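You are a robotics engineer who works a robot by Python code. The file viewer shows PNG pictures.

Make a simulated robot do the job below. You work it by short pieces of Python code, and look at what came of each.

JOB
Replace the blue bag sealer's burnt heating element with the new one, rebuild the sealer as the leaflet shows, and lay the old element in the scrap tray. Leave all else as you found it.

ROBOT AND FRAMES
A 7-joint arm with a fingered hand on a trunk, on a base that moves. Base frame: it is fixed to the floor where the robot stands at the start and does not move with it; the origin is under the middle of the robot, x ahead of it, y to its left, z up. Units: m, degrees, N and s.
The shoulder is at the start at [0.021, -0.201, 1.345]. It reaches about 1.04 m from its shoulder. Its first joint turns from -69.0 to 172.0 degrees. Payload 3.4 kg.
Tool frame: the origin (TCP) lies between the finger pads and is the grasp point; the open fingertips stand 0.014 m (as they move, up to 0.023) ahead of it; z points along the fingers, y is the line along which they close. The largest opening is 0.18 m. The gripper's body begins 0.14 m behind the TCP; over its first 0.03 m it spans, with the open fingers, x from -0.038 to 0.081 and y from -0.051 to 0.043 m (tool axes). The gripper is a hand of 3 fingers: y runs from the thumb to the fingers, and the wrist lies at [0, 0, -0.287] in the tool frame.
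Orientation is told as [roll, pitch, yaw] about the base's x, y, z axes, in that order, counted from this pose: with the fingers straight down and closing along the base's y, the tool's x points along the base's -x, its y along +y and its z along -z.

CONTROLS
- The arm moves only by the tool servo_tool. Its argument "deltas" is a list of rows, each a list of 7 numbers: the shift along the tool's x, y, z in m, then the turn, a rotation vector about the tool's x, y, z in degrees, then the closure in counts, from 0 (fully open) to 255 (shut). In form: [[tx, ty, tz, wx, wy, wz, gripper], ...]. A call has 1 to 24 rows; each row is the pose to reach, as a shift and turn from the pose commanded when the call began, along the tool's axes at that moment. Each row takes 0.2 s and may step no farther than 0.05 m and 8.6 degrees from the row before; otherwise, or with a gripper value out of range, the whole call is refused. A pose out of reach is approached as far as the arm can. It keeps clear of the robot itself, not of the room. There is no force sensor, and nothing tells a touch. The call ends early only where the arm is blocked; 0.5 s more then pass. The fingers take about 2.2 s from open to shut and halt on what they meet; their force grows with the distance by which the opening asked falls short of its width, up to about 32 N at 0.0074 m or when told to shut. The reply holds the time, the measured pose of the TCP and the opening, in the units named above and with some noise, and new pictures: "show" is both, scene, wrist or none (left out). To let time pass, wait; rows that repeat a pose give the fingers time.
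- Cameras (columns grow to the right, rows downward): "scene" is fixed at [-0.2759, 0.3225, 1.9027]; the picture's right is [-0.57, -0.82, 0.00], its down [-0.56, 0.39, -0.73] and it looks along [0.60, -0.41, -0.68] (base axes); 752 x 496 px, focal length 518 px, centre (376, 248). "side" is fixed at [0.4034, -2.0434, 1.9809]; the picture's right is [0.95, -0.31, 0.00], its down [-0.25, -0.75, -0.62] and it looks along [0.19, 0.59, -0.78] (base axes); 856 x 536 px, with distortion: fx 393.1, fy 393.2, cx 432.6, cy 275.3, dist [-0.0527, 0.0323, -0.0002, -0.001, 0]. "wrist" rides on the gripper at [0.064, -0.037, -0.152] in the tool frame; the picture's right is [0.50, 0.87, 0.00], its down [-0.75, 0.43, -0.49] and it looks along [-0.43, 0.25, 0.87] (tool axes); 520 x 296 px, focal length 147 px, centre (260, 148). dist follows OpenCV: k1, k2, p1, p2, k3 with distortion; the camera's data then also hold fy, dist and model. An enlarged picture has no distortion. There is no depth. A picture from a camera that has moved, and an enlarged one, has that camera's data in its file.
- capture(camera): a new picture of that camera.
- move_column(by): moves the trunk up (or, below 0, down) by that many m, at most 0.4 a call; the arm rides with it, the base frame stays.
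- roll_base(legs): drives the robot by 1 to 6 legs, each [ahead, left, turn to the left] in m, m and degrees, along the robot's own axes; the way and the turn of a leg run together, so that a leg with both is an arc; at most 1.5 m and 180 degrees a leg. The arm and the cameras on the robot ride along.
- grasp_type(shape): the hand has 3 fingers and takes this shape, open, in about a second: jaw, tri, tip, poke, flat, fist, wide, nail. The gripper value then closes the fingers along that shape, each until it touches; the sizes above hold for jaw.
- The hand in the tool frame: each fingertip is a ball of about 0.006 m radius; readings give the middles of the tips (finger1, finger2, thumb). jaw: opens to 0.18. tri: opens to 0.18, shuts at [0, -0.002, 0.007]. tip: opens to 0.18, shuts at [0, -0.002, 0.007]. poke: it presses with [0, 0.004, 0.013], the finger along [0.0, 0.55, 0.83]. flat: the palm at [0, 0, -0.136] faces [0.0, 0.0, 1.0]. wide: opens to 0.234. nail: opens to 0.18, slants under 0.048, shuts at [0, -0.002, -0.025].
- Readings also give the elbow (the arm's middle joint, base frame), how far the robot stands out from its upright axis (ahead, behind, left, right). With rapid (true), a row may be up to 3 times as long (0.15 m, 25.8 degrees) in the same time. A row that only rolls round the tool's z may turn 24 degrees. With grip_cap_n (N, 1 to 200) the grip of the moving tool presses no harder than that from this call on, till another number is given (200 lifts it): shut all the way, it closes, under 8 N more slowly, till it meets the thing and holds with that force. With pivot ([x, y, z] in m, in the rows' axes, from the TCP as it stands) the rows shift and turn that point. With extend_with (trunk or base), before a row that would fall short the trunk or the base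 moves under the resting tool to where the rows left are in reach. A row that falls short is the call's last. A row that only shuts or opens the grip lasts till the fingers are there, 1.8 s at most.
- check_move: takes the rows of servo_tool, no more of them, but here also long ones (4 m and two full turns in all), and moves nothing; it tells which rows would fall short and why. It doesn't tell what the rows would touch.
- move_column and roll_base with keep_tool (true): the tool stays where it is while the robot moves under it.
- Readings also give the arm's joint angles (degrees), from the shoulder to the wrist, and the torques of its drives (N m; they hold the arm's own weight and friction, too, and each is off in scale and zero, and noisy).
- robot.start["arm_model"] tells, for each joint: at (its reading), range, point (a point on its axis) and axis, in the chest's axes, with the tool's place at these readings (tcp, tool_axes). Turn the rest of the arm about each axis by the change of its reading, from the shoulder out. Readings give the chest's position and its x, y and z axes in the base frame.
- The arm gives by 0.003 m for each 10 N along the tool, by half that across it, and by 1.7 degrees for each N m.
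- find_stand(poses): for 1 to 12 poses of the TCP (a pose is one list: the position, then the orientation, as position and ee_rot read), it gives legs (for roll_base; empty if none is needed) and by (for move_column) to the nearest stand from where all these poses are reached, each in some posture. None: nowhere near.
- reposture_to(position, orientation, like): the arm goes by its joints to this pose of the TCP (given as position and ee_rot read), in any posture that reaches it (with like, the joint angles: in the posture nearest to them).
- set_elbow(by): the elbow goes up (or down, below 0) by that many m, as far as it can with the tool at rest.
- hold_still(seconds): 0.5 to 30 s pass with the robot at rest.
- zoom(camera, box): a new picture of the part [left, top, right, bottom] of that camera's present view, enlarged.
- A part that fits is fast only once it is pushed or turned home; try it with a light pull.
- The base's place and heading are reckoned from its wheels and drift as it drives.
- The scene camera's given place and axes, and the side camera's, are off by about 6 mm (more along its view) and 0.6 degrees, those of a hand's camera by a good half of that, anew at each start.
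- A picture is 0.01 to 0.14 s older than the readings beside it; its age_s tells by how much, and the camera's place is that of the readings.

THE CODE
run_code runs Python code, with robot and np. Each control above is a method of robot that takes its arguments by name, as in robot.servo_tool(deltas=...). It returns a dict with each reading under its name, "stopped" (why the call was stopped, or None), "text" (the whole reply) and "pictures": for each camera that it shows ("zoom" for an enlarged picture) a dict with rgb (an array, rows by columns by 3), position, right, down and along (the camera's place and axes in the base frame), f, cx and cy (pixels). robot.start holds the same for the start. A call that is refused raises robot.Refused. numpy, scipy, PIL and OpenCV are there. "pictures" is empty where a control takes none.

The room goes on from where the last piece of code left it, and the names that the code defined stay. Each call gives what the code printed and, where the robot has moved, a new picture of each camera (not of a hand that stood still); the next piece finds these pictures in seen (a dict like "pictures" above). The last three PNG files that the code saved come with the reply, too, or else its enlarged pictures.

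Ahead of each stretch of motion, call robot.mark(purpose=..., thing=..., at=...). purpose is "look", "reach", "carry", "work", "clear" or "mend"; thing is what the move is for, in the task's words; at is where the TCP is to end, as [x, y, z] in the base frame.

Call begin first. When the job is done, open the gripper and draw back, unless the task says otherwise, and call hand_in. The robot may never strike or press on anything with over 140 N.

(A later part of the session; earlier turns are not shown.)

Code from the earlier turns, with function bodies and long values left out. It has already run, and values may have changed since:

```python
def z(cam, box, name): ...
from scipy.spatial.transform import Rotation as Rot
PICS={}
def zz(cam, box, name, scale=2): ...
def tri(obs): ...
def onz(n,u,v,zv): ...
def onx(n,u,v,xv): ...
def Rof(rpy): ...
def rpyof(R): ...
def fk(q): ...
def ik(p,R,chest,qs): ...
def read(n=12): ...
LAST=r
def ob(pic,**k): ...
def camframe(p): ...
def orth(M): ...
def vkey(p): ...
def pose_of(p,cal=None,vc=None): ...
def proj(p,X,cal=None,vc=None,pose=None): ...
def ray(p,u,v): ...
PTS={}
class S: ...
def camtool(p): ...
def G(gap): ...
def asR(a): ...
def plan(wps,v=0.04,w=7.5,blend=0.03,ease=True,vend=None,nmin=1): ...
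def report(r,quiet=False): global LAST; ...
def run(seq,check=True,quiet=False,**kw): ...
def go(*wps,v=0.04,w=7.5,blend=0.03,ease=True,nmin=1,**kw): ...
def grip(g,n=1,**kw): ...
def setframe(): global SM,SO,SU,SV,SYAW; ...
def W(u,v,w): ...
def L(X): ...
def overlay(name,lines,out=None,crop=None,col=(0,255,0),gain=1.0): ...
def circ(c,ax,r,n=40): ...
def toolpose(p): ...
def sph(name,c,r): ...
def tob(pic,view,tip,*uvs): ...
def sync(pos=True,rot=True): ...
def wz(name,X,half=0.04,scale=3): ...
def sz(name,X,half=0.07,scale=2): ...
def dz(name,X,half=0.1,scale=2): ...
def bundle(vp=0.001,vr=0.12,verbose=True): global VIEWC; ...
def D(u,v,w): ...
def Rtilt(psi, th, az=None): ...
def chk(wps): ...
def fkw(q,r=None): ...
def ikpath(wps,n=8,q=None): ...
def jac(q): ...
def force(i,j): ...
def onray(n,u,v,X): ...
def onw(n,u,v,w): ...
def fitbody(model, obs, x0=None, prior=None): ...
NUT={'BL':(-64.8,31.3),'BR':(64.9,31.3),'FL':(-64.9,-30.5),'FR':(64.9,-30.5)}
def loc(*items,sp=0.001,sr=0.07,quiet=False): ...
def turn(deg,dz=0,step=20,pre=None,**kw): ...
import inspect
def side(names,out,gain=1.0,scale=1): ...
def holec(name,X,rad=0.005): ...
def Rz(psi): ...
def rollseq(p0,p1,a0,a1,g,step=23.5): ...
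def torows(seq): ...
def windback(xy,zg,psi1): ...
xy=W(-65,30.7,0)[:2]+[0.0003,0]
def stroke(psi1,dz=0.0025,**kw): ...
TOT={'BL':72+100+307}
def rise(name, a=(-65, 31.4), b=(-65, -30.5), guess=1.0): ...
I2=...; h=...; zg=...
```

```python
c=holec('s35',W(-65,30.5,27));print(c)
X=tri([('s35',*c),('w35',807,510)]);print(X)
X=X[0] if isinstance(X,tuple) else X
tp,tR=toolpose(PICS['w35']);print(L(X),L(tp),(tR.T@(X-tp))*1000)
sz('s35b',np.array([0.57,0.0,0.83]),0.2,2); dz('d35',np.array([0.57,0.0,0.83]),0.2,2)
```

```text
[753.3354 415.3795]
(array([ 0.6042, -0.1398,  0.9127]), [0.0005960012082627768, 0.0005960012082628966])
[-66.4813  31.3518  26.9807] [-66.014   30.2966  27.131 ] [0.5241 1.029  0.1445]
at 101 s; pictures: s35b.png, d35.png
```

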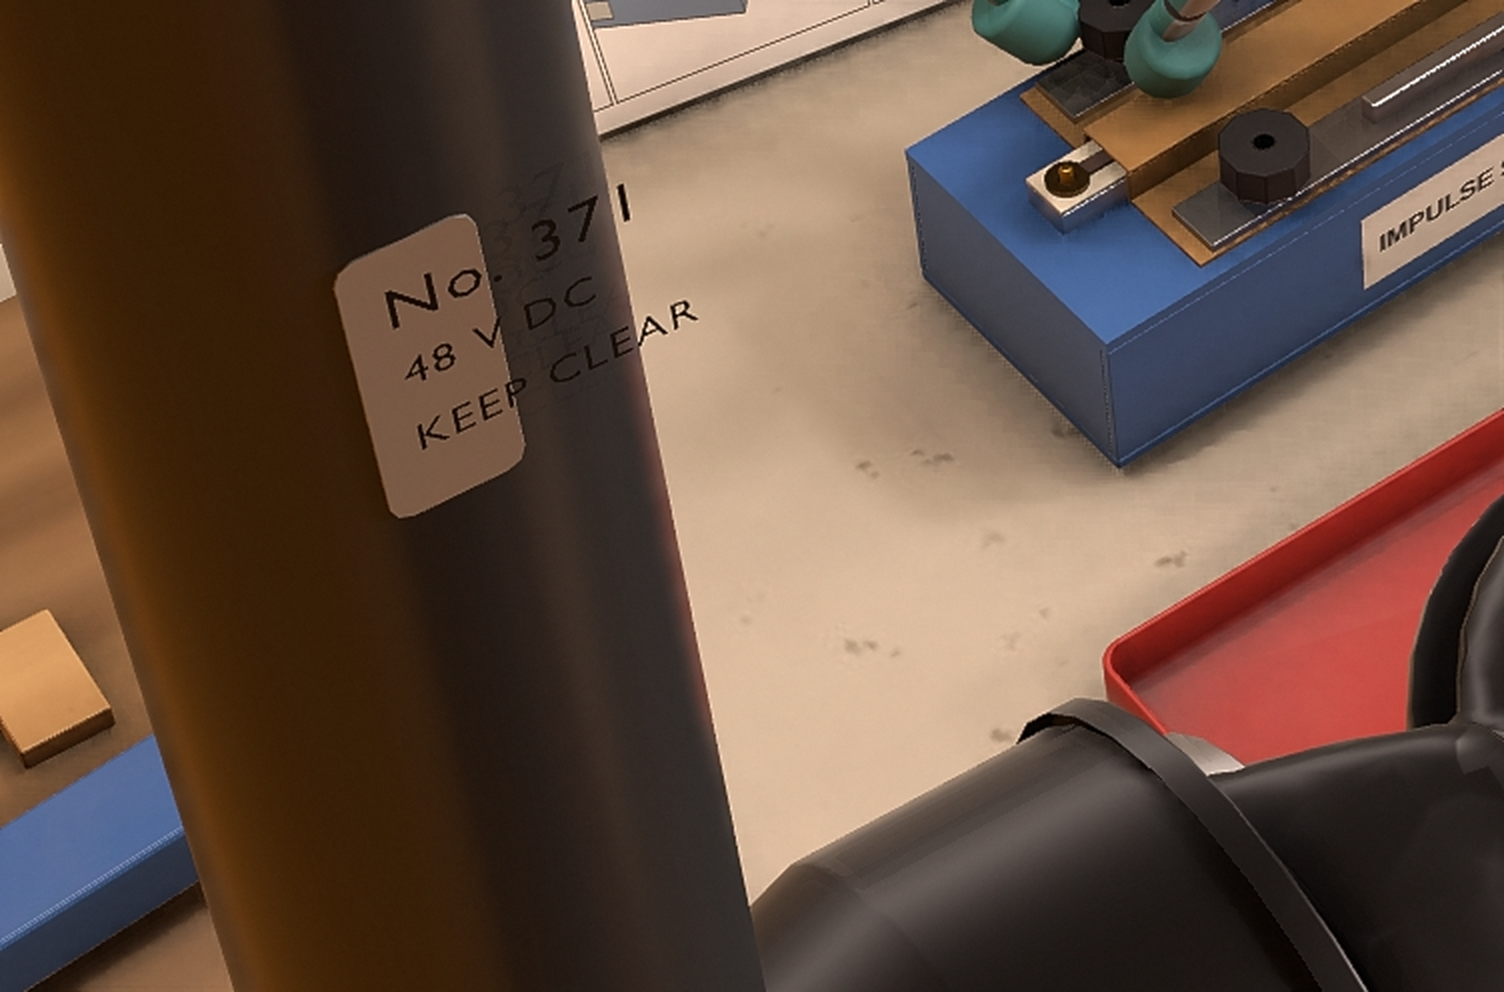

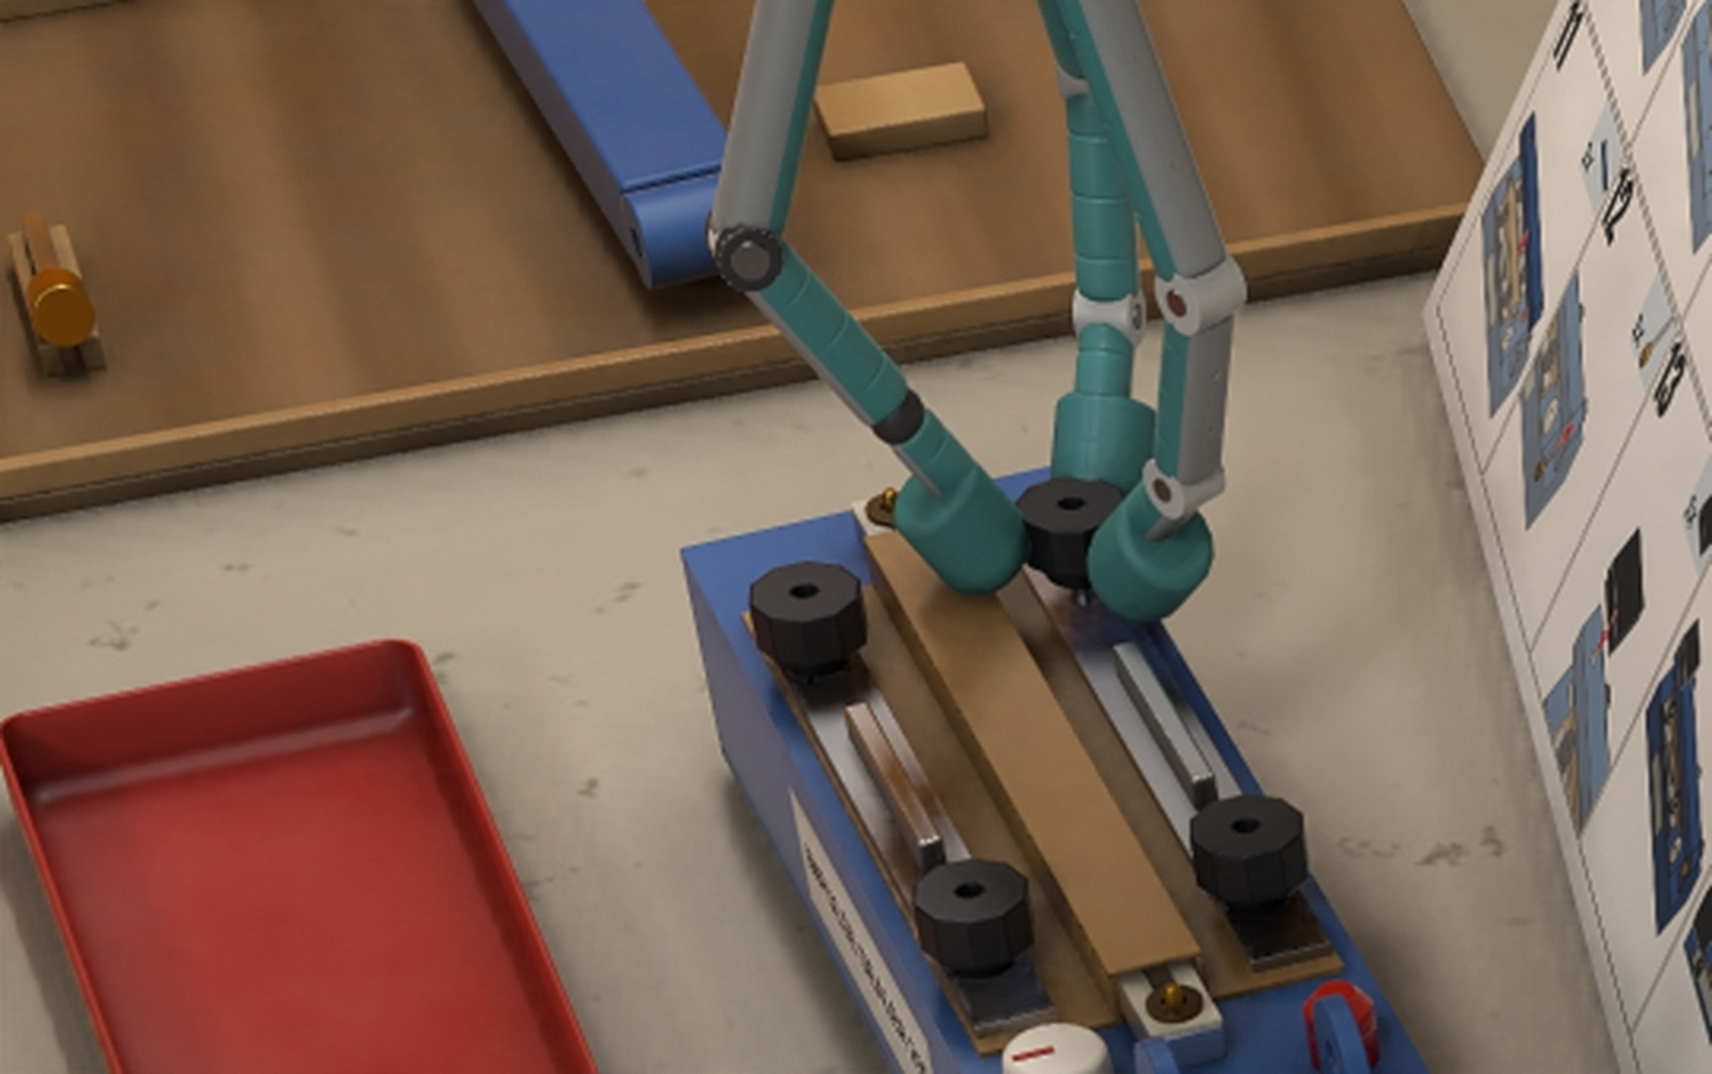

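```python
for uv in [(865,468),(935,458),(992,540),(1170,560),(858,646),(1010,640),(1000,735),(1062,430)]:
    X=onz('s35b',*uv,0.831);print(uv,X.round(4),proj('d35',X).round(0))
print(tri([('s35b',1170,560),('d35',587,787)]),tri([('s35b',858,646),('d35',235,567)]),tri([('s35b',1000,735),('d35',112,635)]))
```

```text
(865, 468) [ 0.563  -0.0297  0.831 ] [864. 616.]
(935, 458) [ 0.5553 -0.047   0.831 ] [845. 659.]
(992, 540) [ 0.5219 -0.0454  0.831 ] [704. 680.]
(1170, 560) [ 0.4891 -0.0809  0.831 ] [589. 783.]
(858, 646) [0.5112 0.0012 0.831 ] [626. 586.]
(1010, 640) [ 0.4903 -0.0326  0.831 ] [561. 674.]
(1000, 735) [ 0.4652 -0.015   0.831 ] [444. 653.]
(1062, 430) [ 0.5442 -0.0803  0.831 ] [823. 741.]
(array([ 0.4888, -0.0812,  0.8305]), [0.0005384617097320138, 0.0005384617097318597]) (array([0.4477, 0.0085, 0.868 ]), [0.0305295010995568, 0.030529501099556804]) (array([ 0.4132, -0.0084,  0.8622]), [0.026116700218739883, 0.026116700218740033])
at 101 s; pictures: none, as the robot has not moved
```

```python
def fly(pts,psi1,g=None,v=0.04,blend=0.03,r0=0.0,r1=1.0,wmax=22,gs=None,g0=0.0,g1=1.0):
    """top-down flight through pts with the roll from S.psi to psi1 spread over the part r0..r1 of the rows"""
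    seq=plan([(p,None,None) for p in pts],v,7.5,blend,True)
    need=abs(psi1-S.psi)/wmax*1.25/(r1-r0)
    if len(seq)<need: seq=plan([(p,None,None) for p in pts],v,7.5,blend,True,nmin=int(np.ceil(need)))
    n=len(seq);out=[]
    for i,(p,R,_) in enumerate(seq):
        s=np.clip(((i+1)/n-r0)/(r1-r0),0,1);a=0.2
        s=(s*s/(2*a) if s<a else (1-a)-(1-s)**2/(2*a) if s>1-a else s-a/2)/(1-a)
        gg=S.g if g is None else (g if (i+1)/n>g0 else S.g)
        out.append((p,Rz(S.psi+(psi1-S.psi)*s),gg))
    return out
SPOT={'BL':np.array([0.61,-0.008]),'FL':np.array([0.565,-0.008]),'FR':np.array([0.475,0.0]),'BR':np.array([0.52,-0.004])}
ZN=0.8484
p=S.p.copy();t=SPOT['BL']
seq=fly([p+[0,0,0.032],np.r_[t[0],t[1]-0.02,0.94],np.r_[t,0.875],np.r_[t,ZN]],130,v=[0.012,0.04,0.03,0.012],blend=0.025,r0=0.15,r1=0.8)
print(len(seq));print(np.round([np.r_[L(p),rpyof(R)[2],g] for p,R,g in seq],1))
robot.mark(purpose='carry',thing='back-left nut',at=[float(t[0]),float(t[1]),ZN])
try:
    run(seq);S.psi=130
    wz('w36',np.r_[t,0.84],0.06,3); sz('s36',np.r_[t,0.84],0.07,2); dz('d36',np.r_[t,0.84],0.08,2)
except robot.Refused as e: print('refused',e)
```

```text
13
[[ -65.    31.    30.8  -88.   255. ]
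 [ -65.    31.    37.8  -88.   255. ]
 [ -65.2   31.    48.2  -94.9  255. ]
 [ -73.2   32.2   58.8 -113.3  255. ]
 [-108.    37.4   58.1 -134.3  255. ]
 [-142.8   42.6   56.1 -155.3  255. ]
 [-174.8   47.3   47.  -176.3  255. ]
 [-186.5   48.6   23.7  162.7  255. ]
 [-194.2   49.4   -1.6  142.2  255. ]
 [-196.9   49.6  -17.6  131.   255. ]
 [-197.1   49.6  -28.   130.   255. ]
 [-197.1   49.6  -35.   130.   255. ]
 [-197.1   49.6  -37.4  130.   255. ]]
refused row 4 steps farther than a row can; nothing moved
at 101 s; pictures: scene, wrist, side
```

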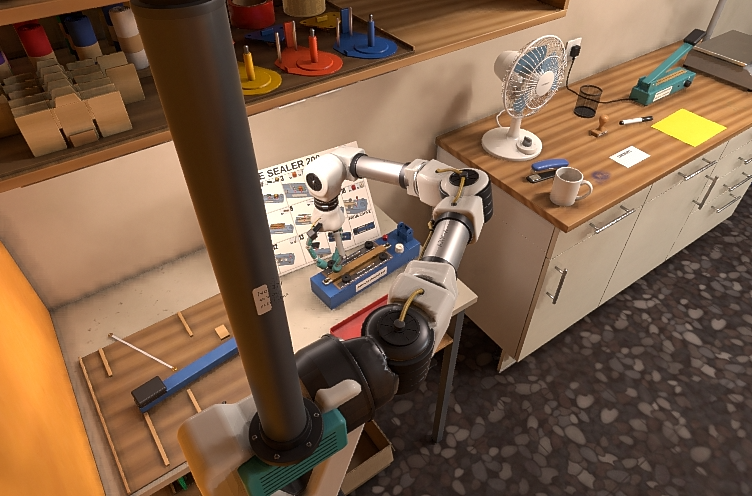

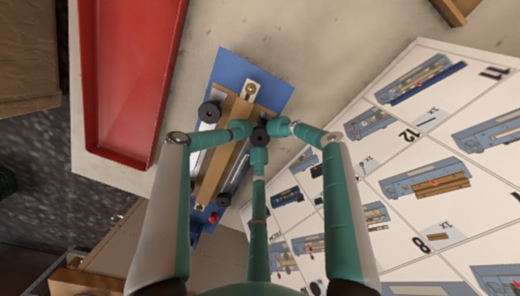

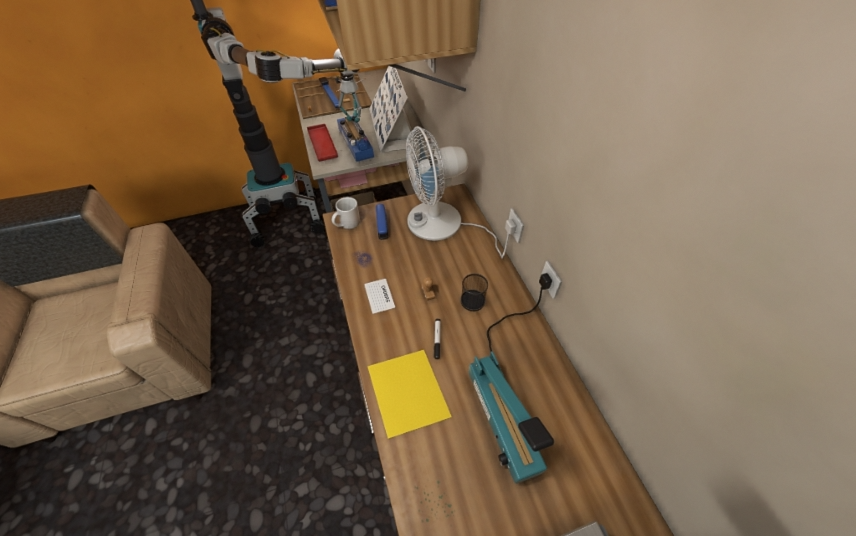

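```python
def fly(pts,psi1,g=None,v=0.04,blend=0.03,h0=1,h1=1,gat=0.0):
    """top-down flight through pts; the roll from S.psi to psi1 leaves out the first h0 and last h1 rows"""
    wp=[(p,None,None) for p in pts]
    need=int(np.ceil(abs(psi1-S.psi)/8.45))+h0+h1
    seq=plan(wp,v,7.5,blend,True,nmin=need);n=len(seq);out=[]
    for i,(p,R,_) in enumerate(seq):
        s=np.clip((i+1-h0)/max(n-h0-h1,1),0,1)
        gg=S.g if (g is None or (i+1)/n<=gat) else g
        out.append((p,Rz(S.psi+(psi1-S.psi)*s),gg))
    return out
p=S.p.copy();t=SPOT['BL']
seq=fly([p+[0,0,0.030],np.r_[t[0],t[1]-0.02,0.935],np.r_[t,0.875],np.r_[t,ZN]],120,v=[0.016,0.04,0.035,0.018],blend=0.025,h0=1,h1=2)
print(len(seq));print(np.round([np.r_[L(p),rpyof(R)[2],g] for p,R,g in seq],1).tolist())
robot.mark(purpose='carry',thing='back-left nut',at=[float(t[0]),float(t[1]),ZN])
run(seq);S.psi=120
wz('w36',np.r_[t,0.84],0.06,3); sz('s36',np.r_[t,0.84],0.07,2); dz('d36',np.r_[t,0.84],0.08,2)
```

```text
21
[[-65.0, 31.0, 29.3, -88.0, 255.0], [-65.0, 31.0, 31.8, -96.4, 255.0], [-65.0, 31.0, 36.0, -104.9, 255.0], [-65.0, 31.0, 41.8, -113.3, 255.0], [-65.6, 31.1, 48.9, -121.8, 255.0], [-70.4, 31.8, 55.7, -130.2, 255.0], [-88.2, 34.5, 56.6, -138.7, 255.0], [-106.2, 37.1, 55.1, -147.1, 255.0], [-124.2, 39.8, 53.6, -155.6, 255.0], [-142.2, 42.5, 52.1, -164.0, 255.0], [-160.1, 45.2, 50.0, -172.4, 255.0], [-175.4, 47.3, 41.7, 179.1, 255.0], [-184.0, 48.4, 28.4, 170.7, 255.0], [-189.1, 48.9, 13.3, 162.2, 255.0], [-194.1, 49.4, -1.9, 153.8, 255.0], [-196.5, 49.6, -14.3, 145.3, 255.0], [-197.1, 49.6, -22.4, 136.9, 255.0], [-197.1, 49.6, -28.9, 128.4, 255.0], [-197.1, 49.6, -33.6, 120.0, 255.0], [-197.1, 49.6, -36.4, 120.0, 255.0], [-197.1, 49.6, -37.4, 120.0, 255.0]]
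t 105.8 stop None | cmd [ 0.61   -0.008   0.8484] [  0.   0. 120.] | read-cmd [-1.2  1.8 -0.1] cam-cmd [-0.8  0.8 -0.7] [-0.05  0.07  0.25]
  gap 0.0197 tips [[14.3, 9.5, 6.7], [-14.4, 8.6, 7.5], [0.2, -14.6, 7.0]] q [92.1, 48.7, -110.3, 84.6, -88.0, 70.5, 5.3] tq [20.13, 0.71, 8.89, 0.3, 0.93, 0.0, -0.11]
at 106 s; pictures: scene, wrist, side, w36.png, s36.png, d36.png
```

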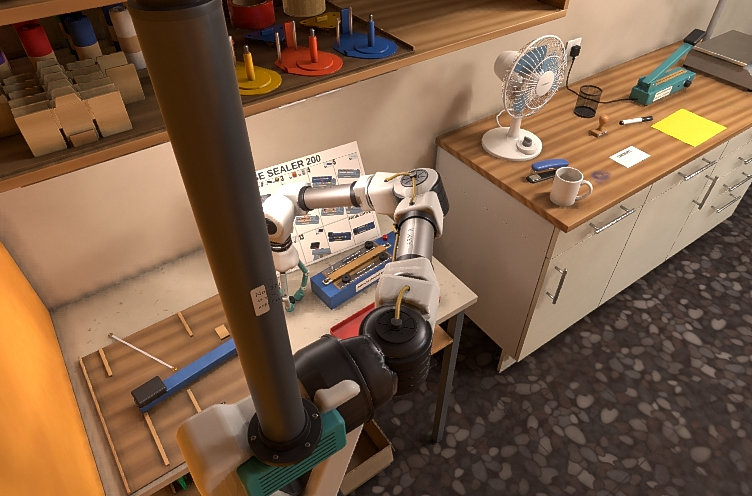

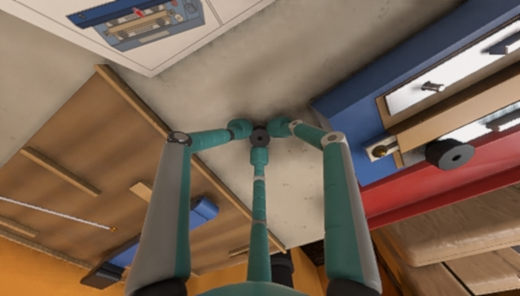

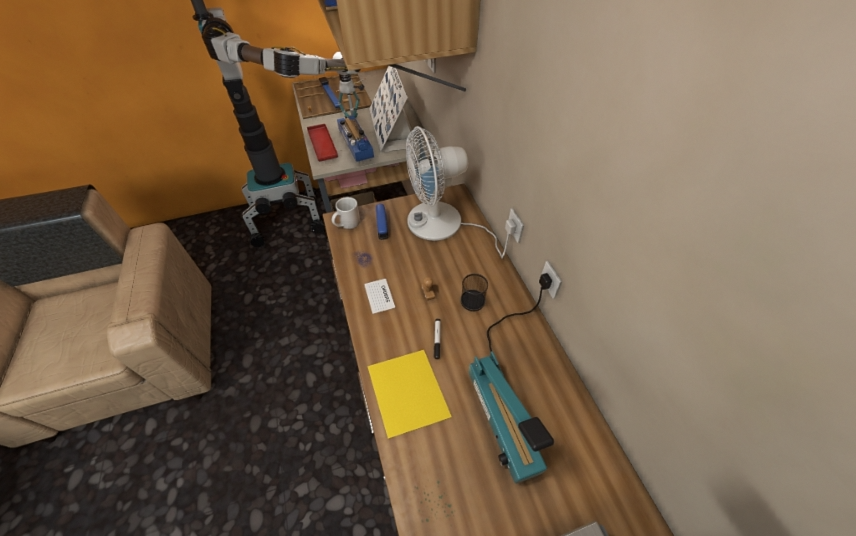

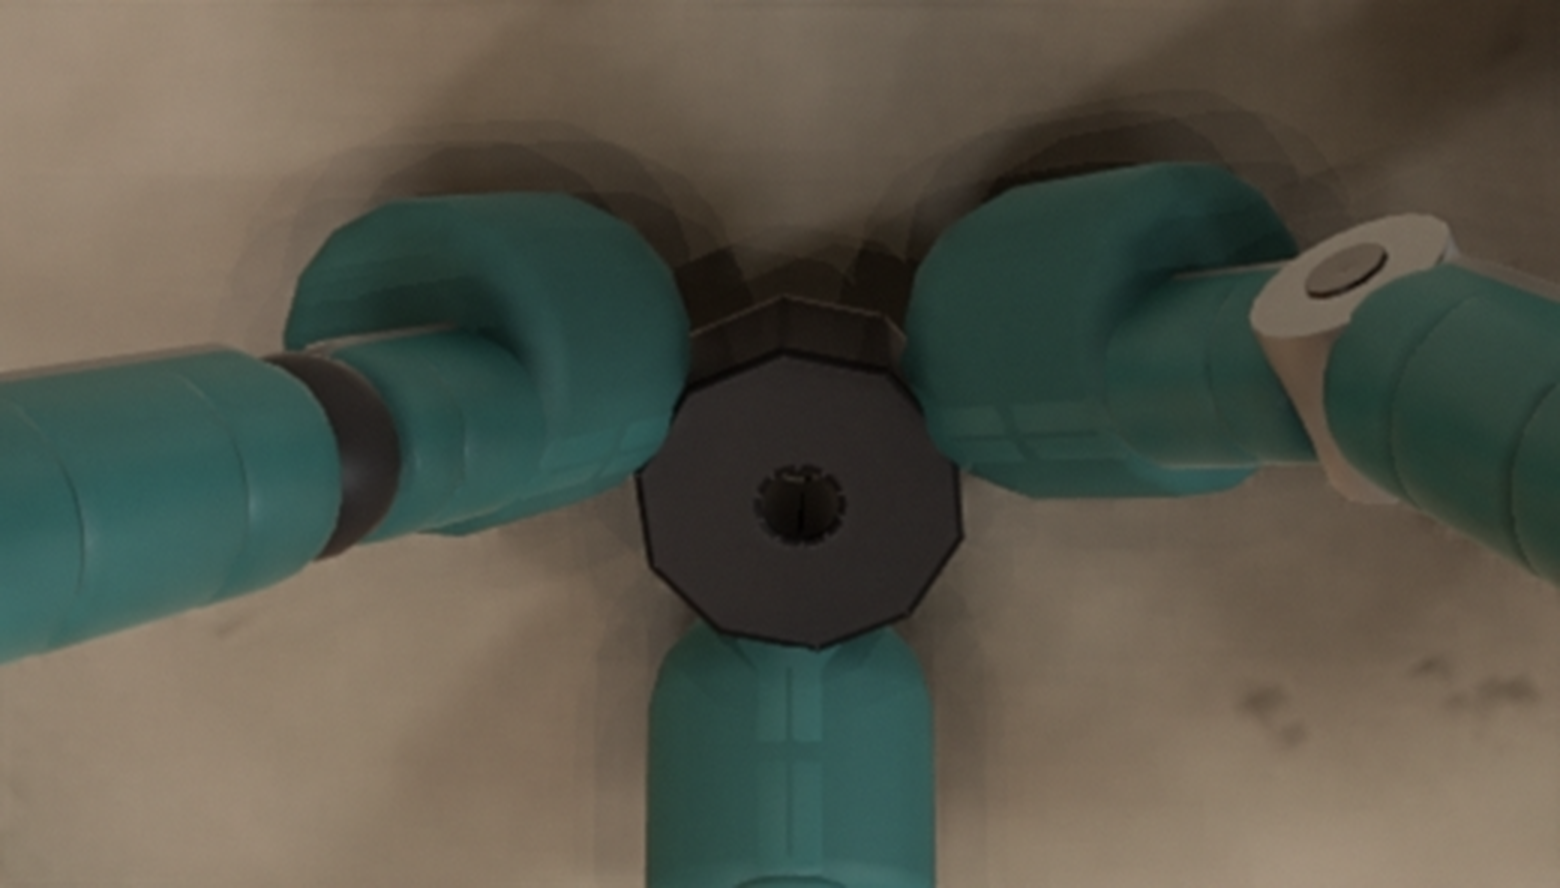

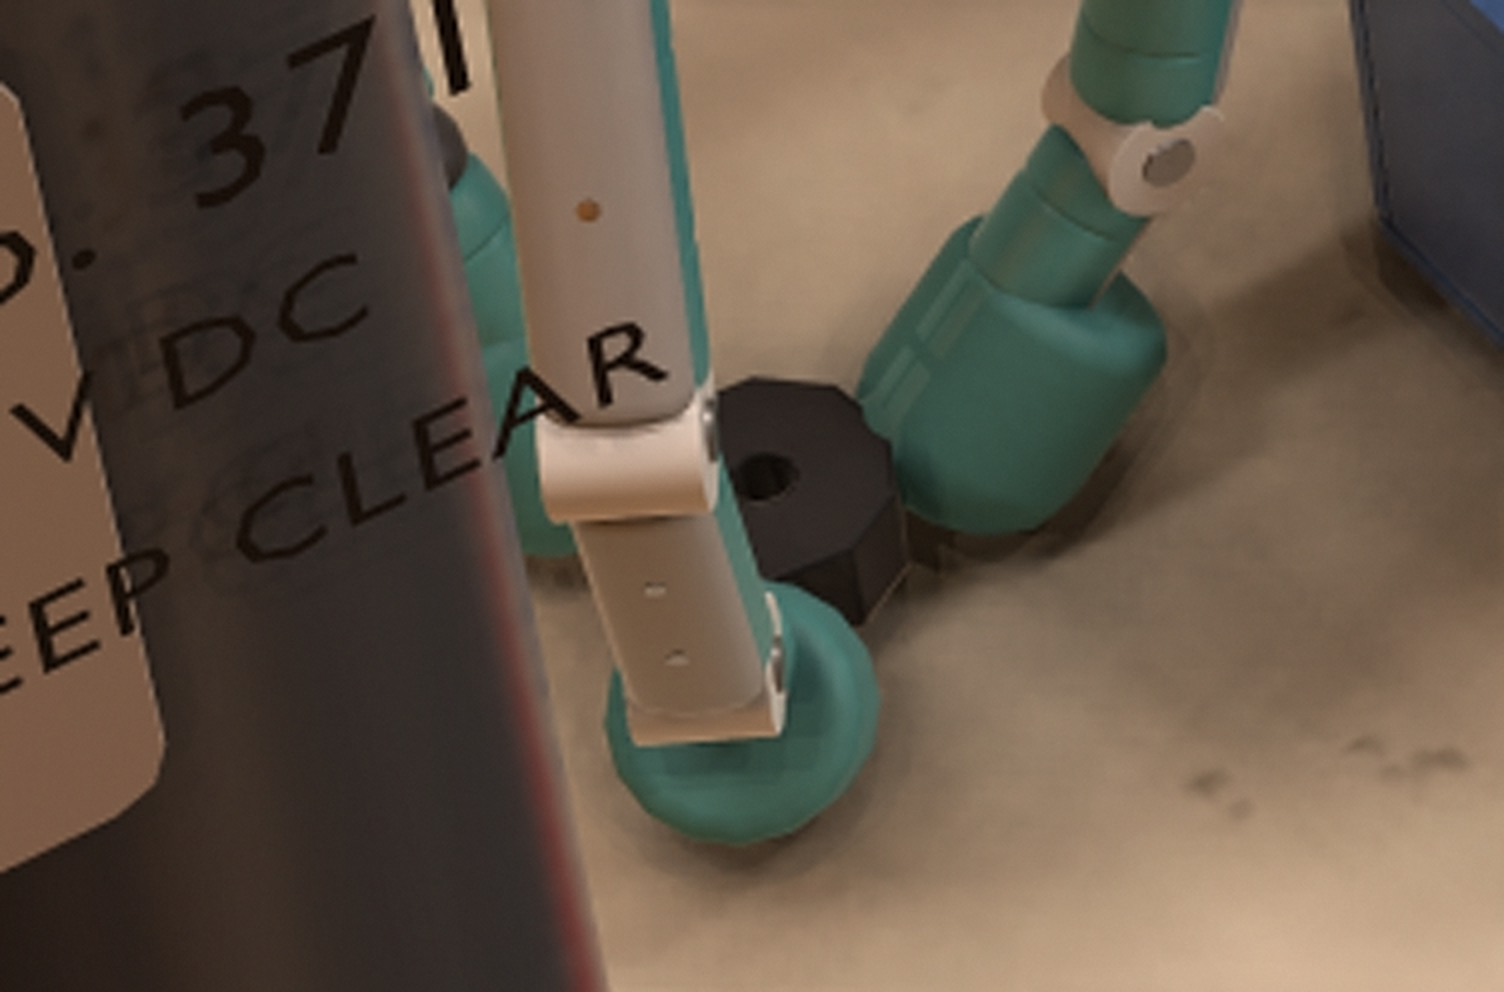

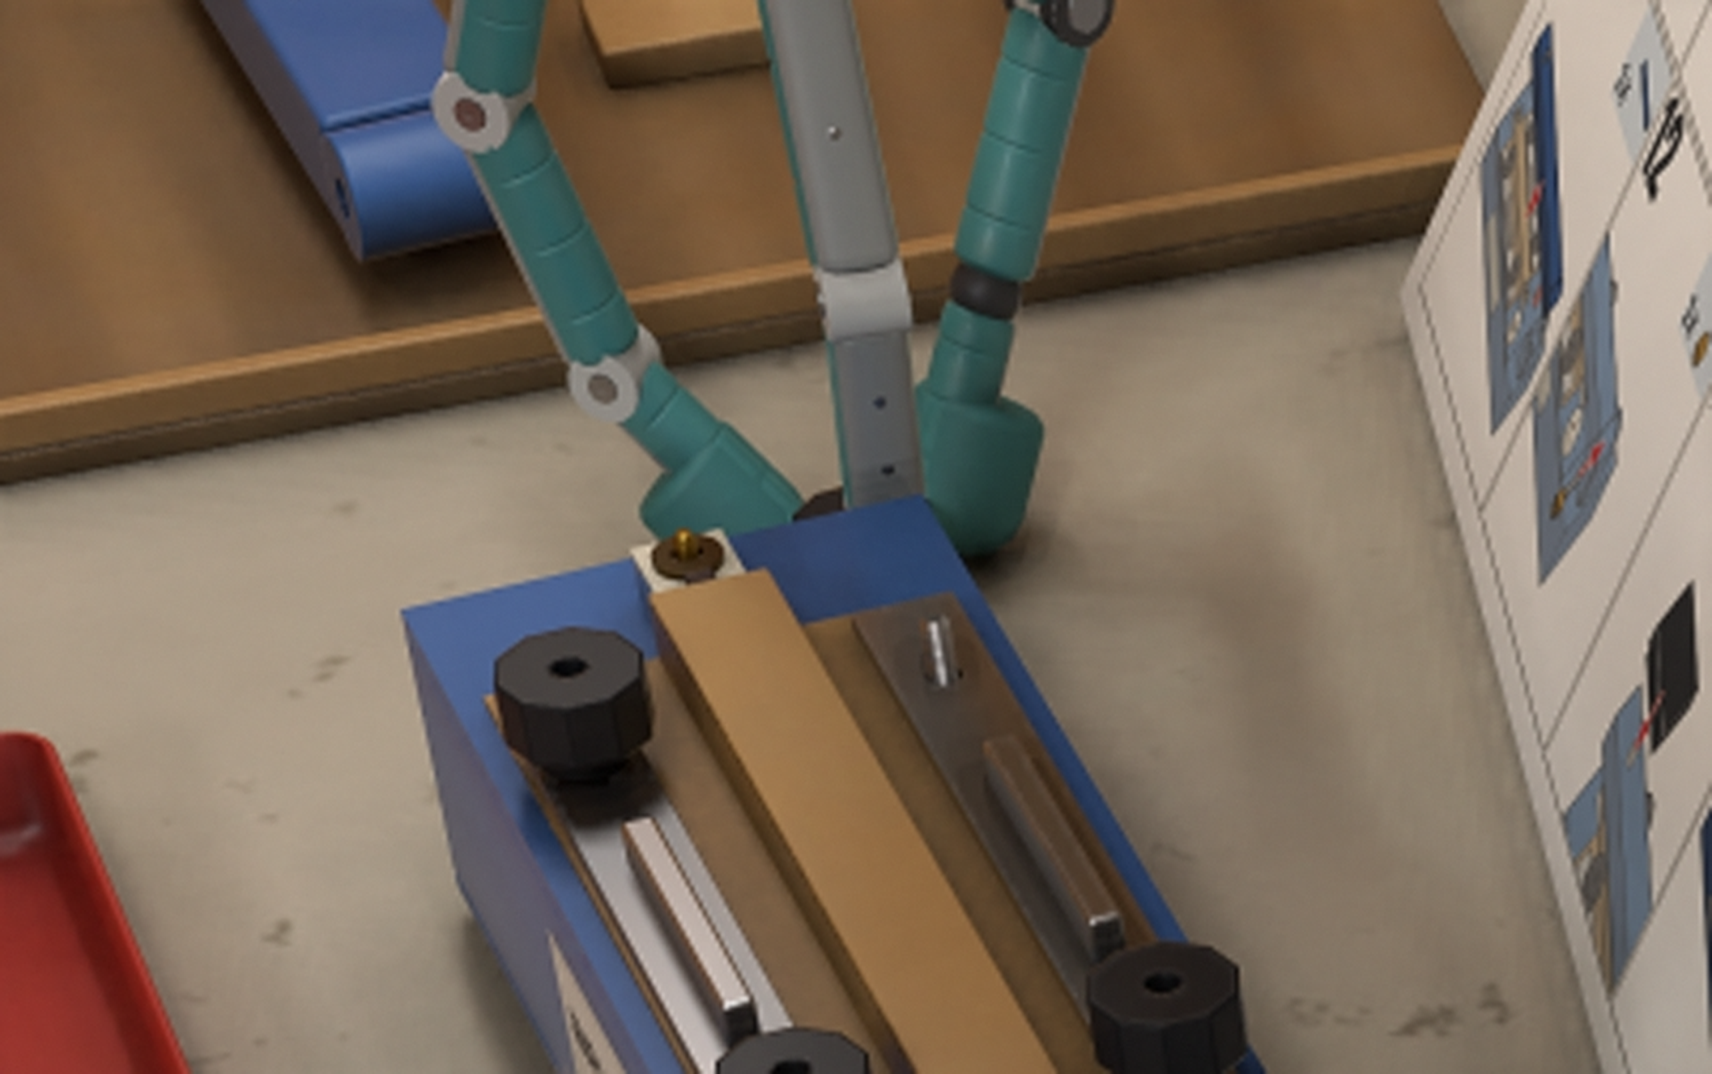

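```python
print(tri([('s36',770,476),('w36',800,503)]))
sz('s36b',W(-65,0,10),0.075,2); sz('s36c',W(65,0,10),0.075,2); dz('d36b',W(0,0,10),0.12,2)
for n,ks in (('s36b',['FL']),('s36c',['FR','BR'])):
    for k in ks:
        c=holec(n,W(*NUT[k][:2],21.2));print(k,c.round(1),onw(n,*c,21.2).round(2))
for k in ('FL','FR','BR'):
    c=holec('d36b',W(*NUT[k][:2],21.2));print('side',k,c.round(1),onw('d36b',*c,21.2).round(2))
print(NUT); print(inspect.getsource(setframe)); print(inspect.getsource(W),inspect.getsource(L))
```

```text
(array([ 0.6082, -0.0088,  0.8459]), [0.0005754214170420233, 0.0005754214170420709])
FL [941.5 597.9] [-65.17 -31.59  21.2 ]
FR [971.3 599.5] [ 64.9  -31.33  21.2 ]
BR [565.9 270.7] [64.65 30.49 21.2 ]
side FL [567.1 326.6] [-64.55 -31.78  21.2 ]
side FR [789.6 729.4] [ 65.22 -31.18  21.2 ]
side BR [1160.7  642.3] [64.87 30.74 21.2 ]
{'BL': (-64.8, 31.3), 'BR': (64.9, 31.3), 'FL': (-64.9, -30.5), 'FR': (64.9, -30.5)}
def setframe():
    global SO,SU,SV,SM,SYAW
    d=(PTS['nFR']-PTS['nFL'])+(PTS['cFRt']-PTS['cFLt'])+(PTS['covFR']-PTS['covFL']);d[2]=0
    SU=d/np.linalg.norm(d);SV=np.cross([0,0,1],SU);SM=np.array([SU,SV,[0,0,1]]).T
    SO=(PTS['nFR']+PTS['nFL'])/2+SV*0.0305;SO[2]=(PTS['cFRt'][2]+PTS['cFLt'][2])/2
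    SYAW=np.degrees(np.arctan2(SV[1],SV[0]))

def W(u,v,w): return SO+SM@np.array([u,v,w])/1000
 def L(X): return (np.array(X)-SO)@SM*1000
at 106 s; pictures: s36b.png, s36c.png, d36b.png
```

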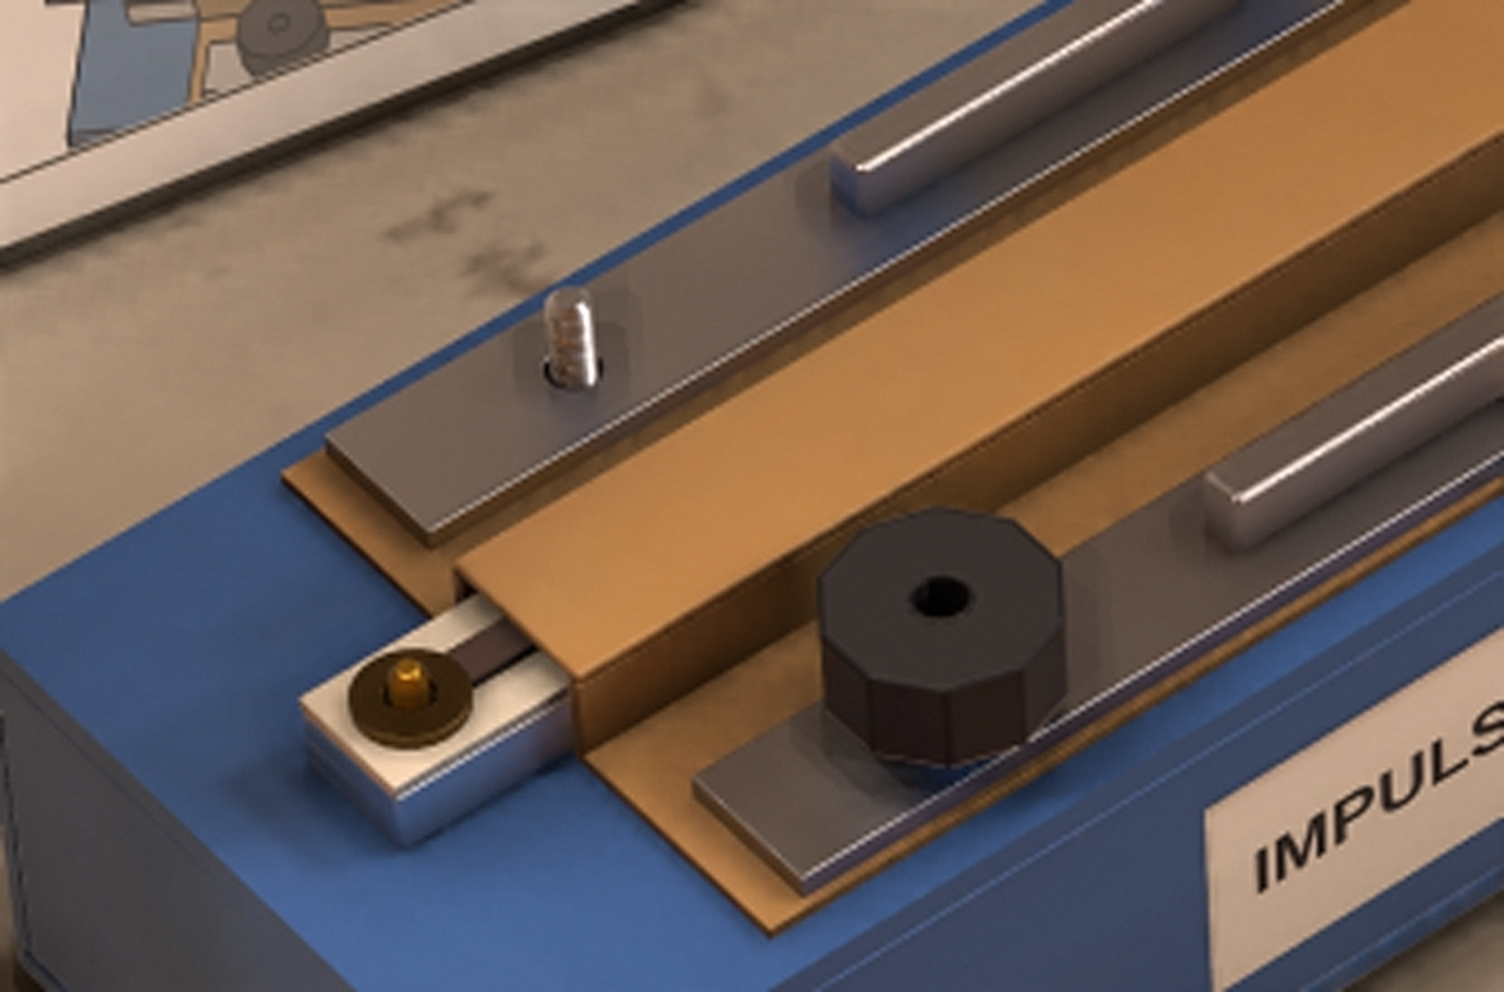

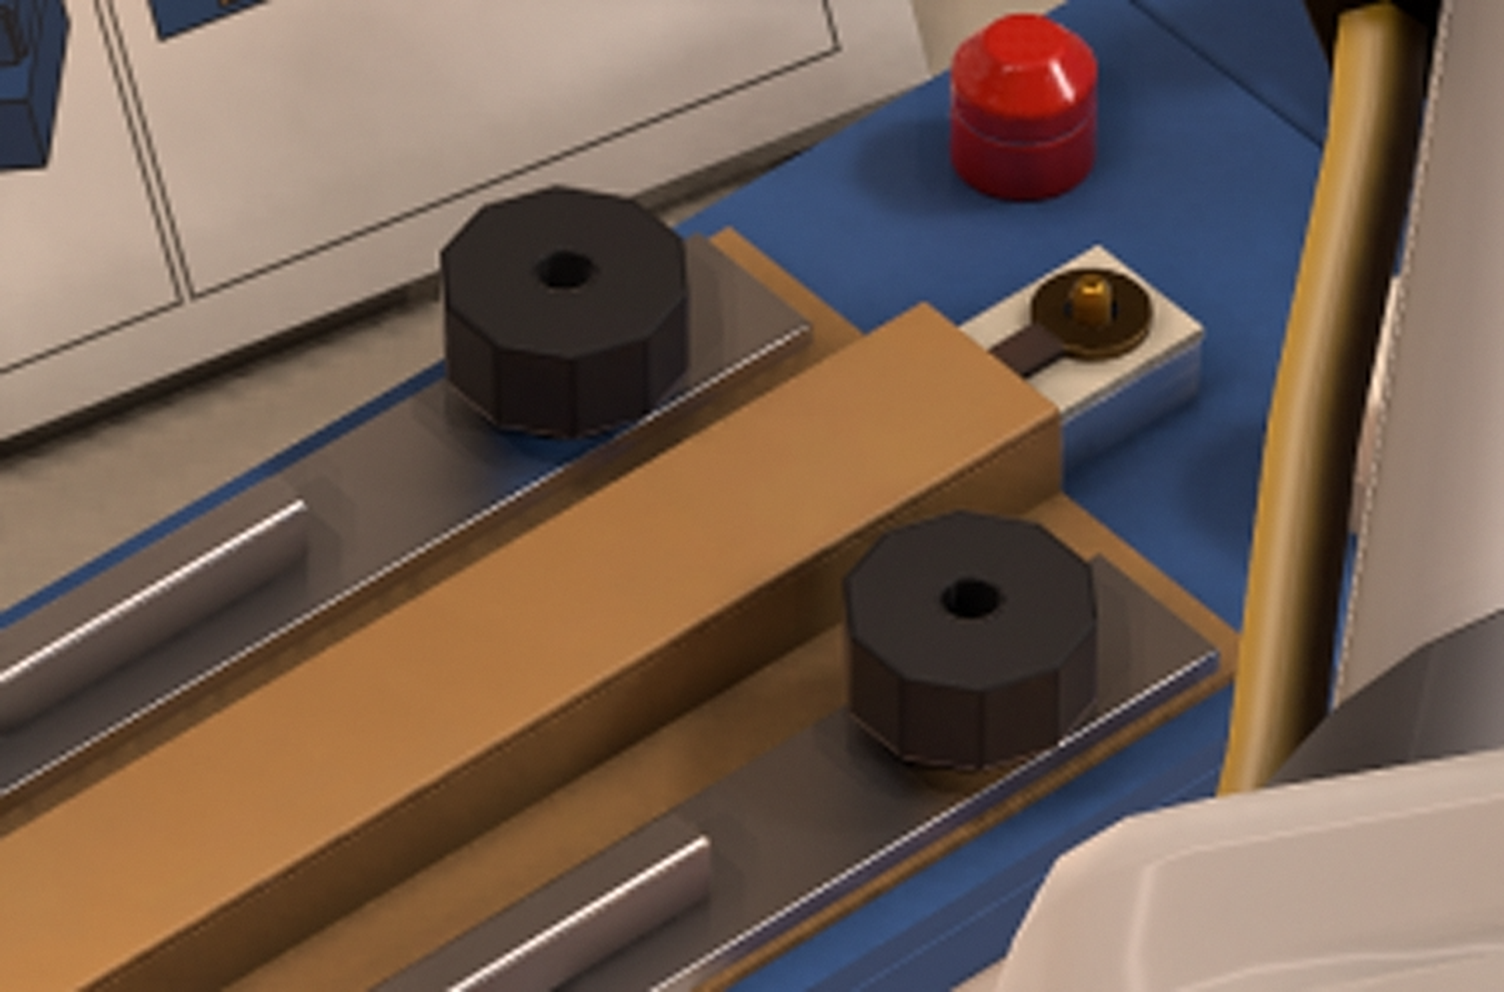

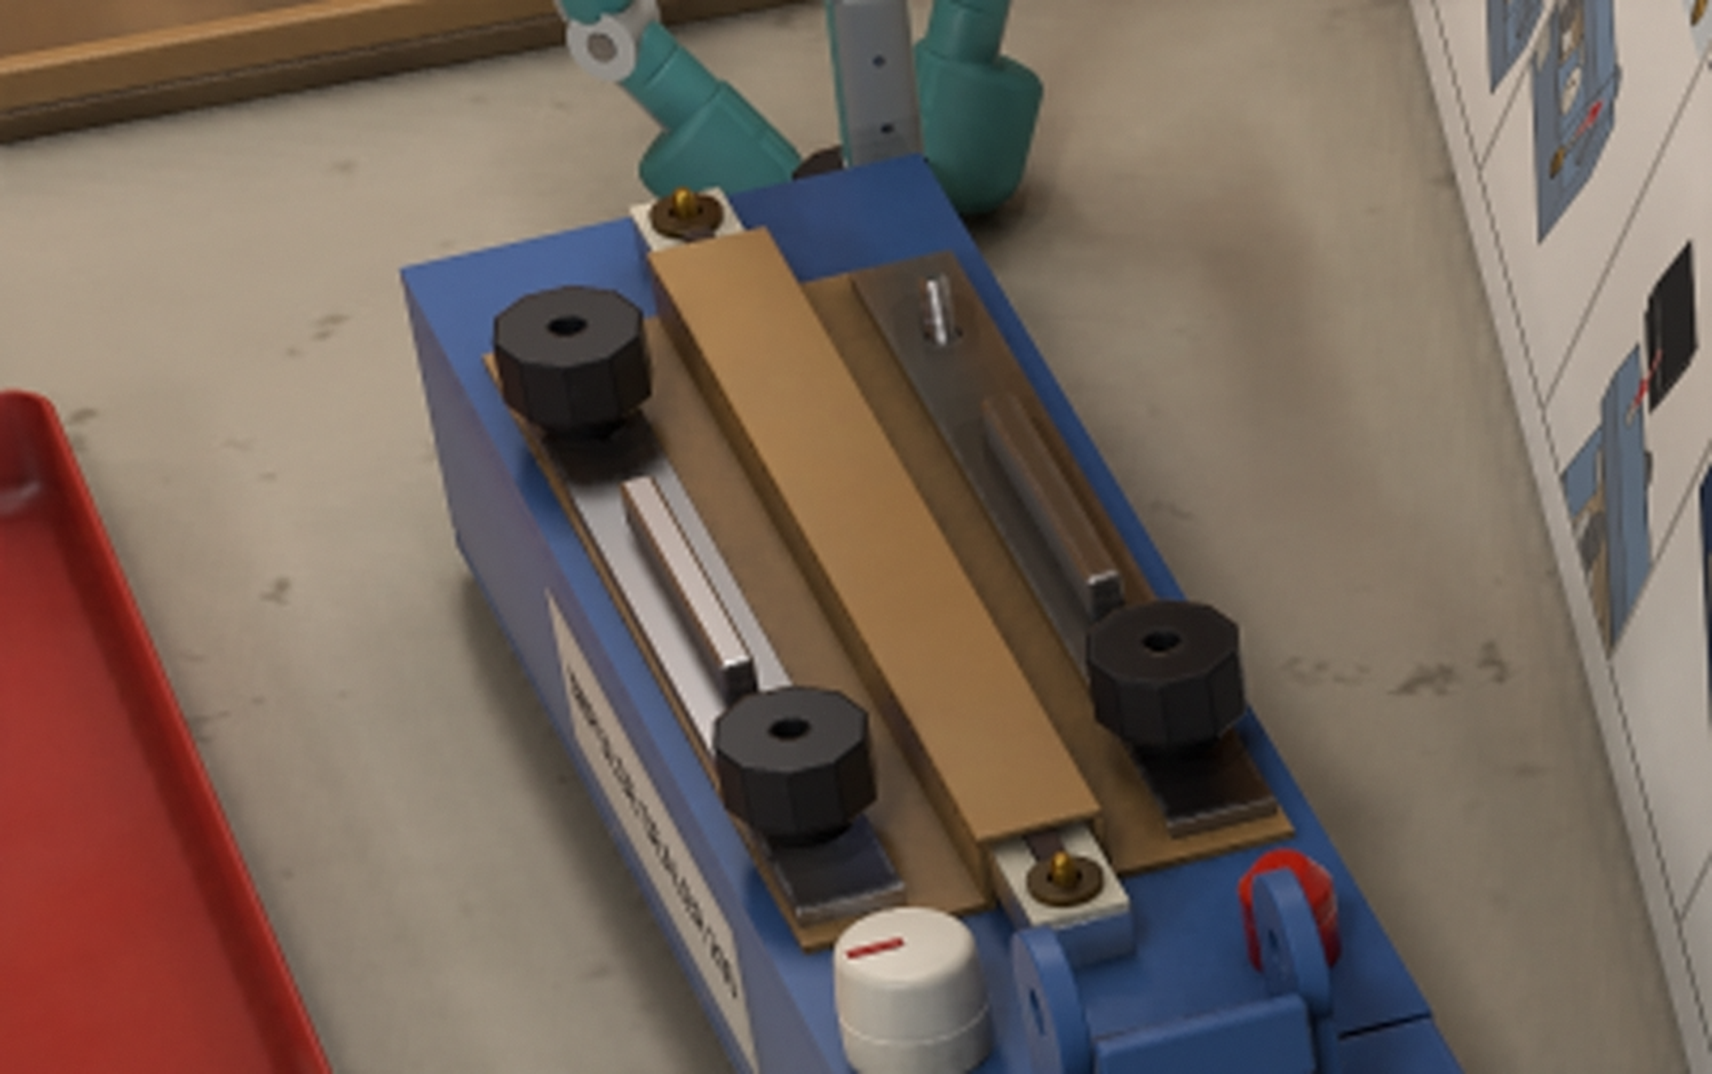

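```python
SO0,SM0,SYAW0=SO.copy(),SM.copy(),SYAW
def W0(u,v,w): return SO0+SM0@np.array([u,v,w])/1000
def L0(X): return (np.array(X)-SO0)@SM0*1000
SEALK=['nFL','nFR','nBL','nBR','cFLt','cBLt','cFLb','labLt','labLb','labRt','labRb','cFRt','cFRb','seamt','dialm','hole','covFL','covFR','covBR','covBL']
LM={k:L0(PTS[k])-[0,0.4,0] for k in SEALK}      # landmarks in the sealer's own frame (centre line v=0)
def reframe(pairs):
    """pairs: ((u,v) in the sealer's own frame, measured (u,v) in the present frame)"""
    global SO,SU,SV,SM,SYAW
    A=np.array([a for a,b in pairs],float)[:,:2];B=np.array([b for a,b in pairs],float)[:,:2]
    a0,b0=A.mean(0),B.mean(0);A1,B1=A-a0,B-b0
    th=np.arctan2((A1[:,0]*B1[:,1]-A1[:,1]*B1[:,0]).sum(),(A1*B1).sum()) if len(A)>1 else 0.
    R2=np.array([[np.cos(th),-np.sin(th)],[np.sin(th),np.cos(th)]]);t=b0-R2@a0
    SO=W(t[0],t[1],0);SM=Rot.from_rotvec([0,0,th]).as_matrix()@SM;SU,SV=SM[:,0],SM[:,1];SYAW=np.degrees(np.arctan2(SV[1],SV[0]))
    for k in LM: PTS[k]=W(*LM[k])
    print('reframe: shift',t.round(2),'turn',round(np.degrees(th),3),'res',(B-(A@R2.T+t)).round(2).tolist(),'SO',SO,'yaw',round(SYAW,2))
NUT={'FL':(-65,-31),'FR':(65,-31),'BL':(-65,31),'BR':(65,31)}
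reframe([(NUT['FL'],(-65.0,-31.68)),(NUT['FR'],(65.0,-31.28)),(NUT['BR'],(64.75,30.6))])
ZG=0.9100
def down(xy,zg,psi): return [(np.r_[xy,zg+0.003],Rz(psi),G(0.027)),(np.r_[xy,zg+0.0005],Rz(psi),G(0.023)),(np.r_[xy,zg],Rz(psi),255)]
def windback(xy,zg,psi1):
    z0=S.p[2];pu=np.r_[xy,zg+0.0065];sg=np.sign(psi1-S.psi)
    seq=[(np.r_[xy,max(z0,zg+0.002)+0.0012],Rz(S.psi),G(0.027)),(pu,Rz(S.psi+sg*2),G(0.033))]
    return seq+rollseq(pu,pu,S.psi+sg*2,psi1,G(0.033))+down(xy,zg,psi1)
robot.mark(purpose='clear',thing='back-left nut',at=[float(x) for x in S.p])
grip(G(0.036),quiet=True)
xy=W(*NUT['FL'],0)[:2];p=S.p.copy()
seq=fly([p+[0,0,0.03],np.r_[p[0]-0.01,p[1]-0.02,0.935],np.r_[xy,0.94],np.r_[xy,ZG+0.0065]],-55,v=[0.025,0.04,0.04,0.02],blend=0.025,h0=1,h1=1)
print(len(seq));print(np.round([np.r_[L(p),rpyof(R)[2],g] for p,R,g in seq],1).tolist())
robot.mark(purpose='reach',thing='front-left nut',at=[float(xy[0]),float(xy[1]),ZG])
run(seq);S.psi=-55
print(LAST['text'].split('joints allow')[1][:60])
wz('w37',W(-65,-31,16),0.06,3); sz('s37',W(-65,-31,16),0.06,2); sz('s37b',np.r_[SPOT['BL'],0.84],0.06,2)
```

```text
reframe: shift [-0.11 -0.52] turn 0.165 res [[0.02, 0.02], [0.02, 0.05], [-0.05, -0.07]] SO [ 0.5788 -0.2089  0.8858] yaw 5.63
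23
[[-196.9, 50.7, -36.4, 120.0, 204.0], [-196.9, 50.7, -33.6, 111.7, 204.0], [-196.9, 50.7, -28.9, 103.3, 204.0], [-196.9, 50.7, -22.4, 95.0, 204.0], [-196.5, 50.5, -14.0, 86.7, 204.0], [-194.7, 49.4, -2.6, 78.3, 204.0], [-190.4, 46.7, 12.0, 70.0, 204.0], [-185.6, 43.6, 26.4, 61.7, 204.0], [-178.7, 39.3, 39.5, 53.3, 204.0], [-167.8, 32.5, 47.8, 45.0, 204.0], [-154.8, 24.5, 50.3, 36.7, 204.0], [-141.7, 16.4, 50.8, 28.3, 204.0], [-128.5, 8.3, 51.4, 20.0, 204.0], [-115.3, 0.1, 52.0, 11.7, 204.0], [-102.2, -8.0, 52.6, 3.3, 204.0], [-89.0, -16.1, 53.2, -5.0, 204.0], [-75.9, -24.3, 53.8, -13.3, 204.0], [-66.2, -30.2, 49.2, -21.7, 204.0], [-65.0, -31.0, 42.7, -30.0, 204.0], [-65.0, -31.0, 37.5, -38.3, 204.0], [-65.0, -31.0, 33.7, -46.7, 204.0], [-65.0, -31.0, 31.5, -55.0, 204.0], [-65.0, -31.0, 30.7, -55.0, 204.0]]
t 111.9 stop None | cmd [ 0.5416 -0.1472  0.9165] [  0.   0. -55.] | read-cmd [0.3 1.9 0.3] cam-cmd [ 0.1  0.6 -0.6] [-0.05  0.02  0.2 ]
  gap 0.0361 tips [[21.0, 11.9, 7.4], [-21.9, 12.4, 7.1], [-0.4, -24.9, 6.5]] q [102.9, 70.3, -113.2, 94.3, -87.3, 77.6, 167.8] tq [14.7, -2.42, 9.42, 0.82, 0.86, 0.01, -0.02]
 a turn about the tool's z of: [0.0, -340.0]
trunk travel le
at 112 s; pictures: scene, wrist, side, w37.png, s37.png, s37b.png
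```

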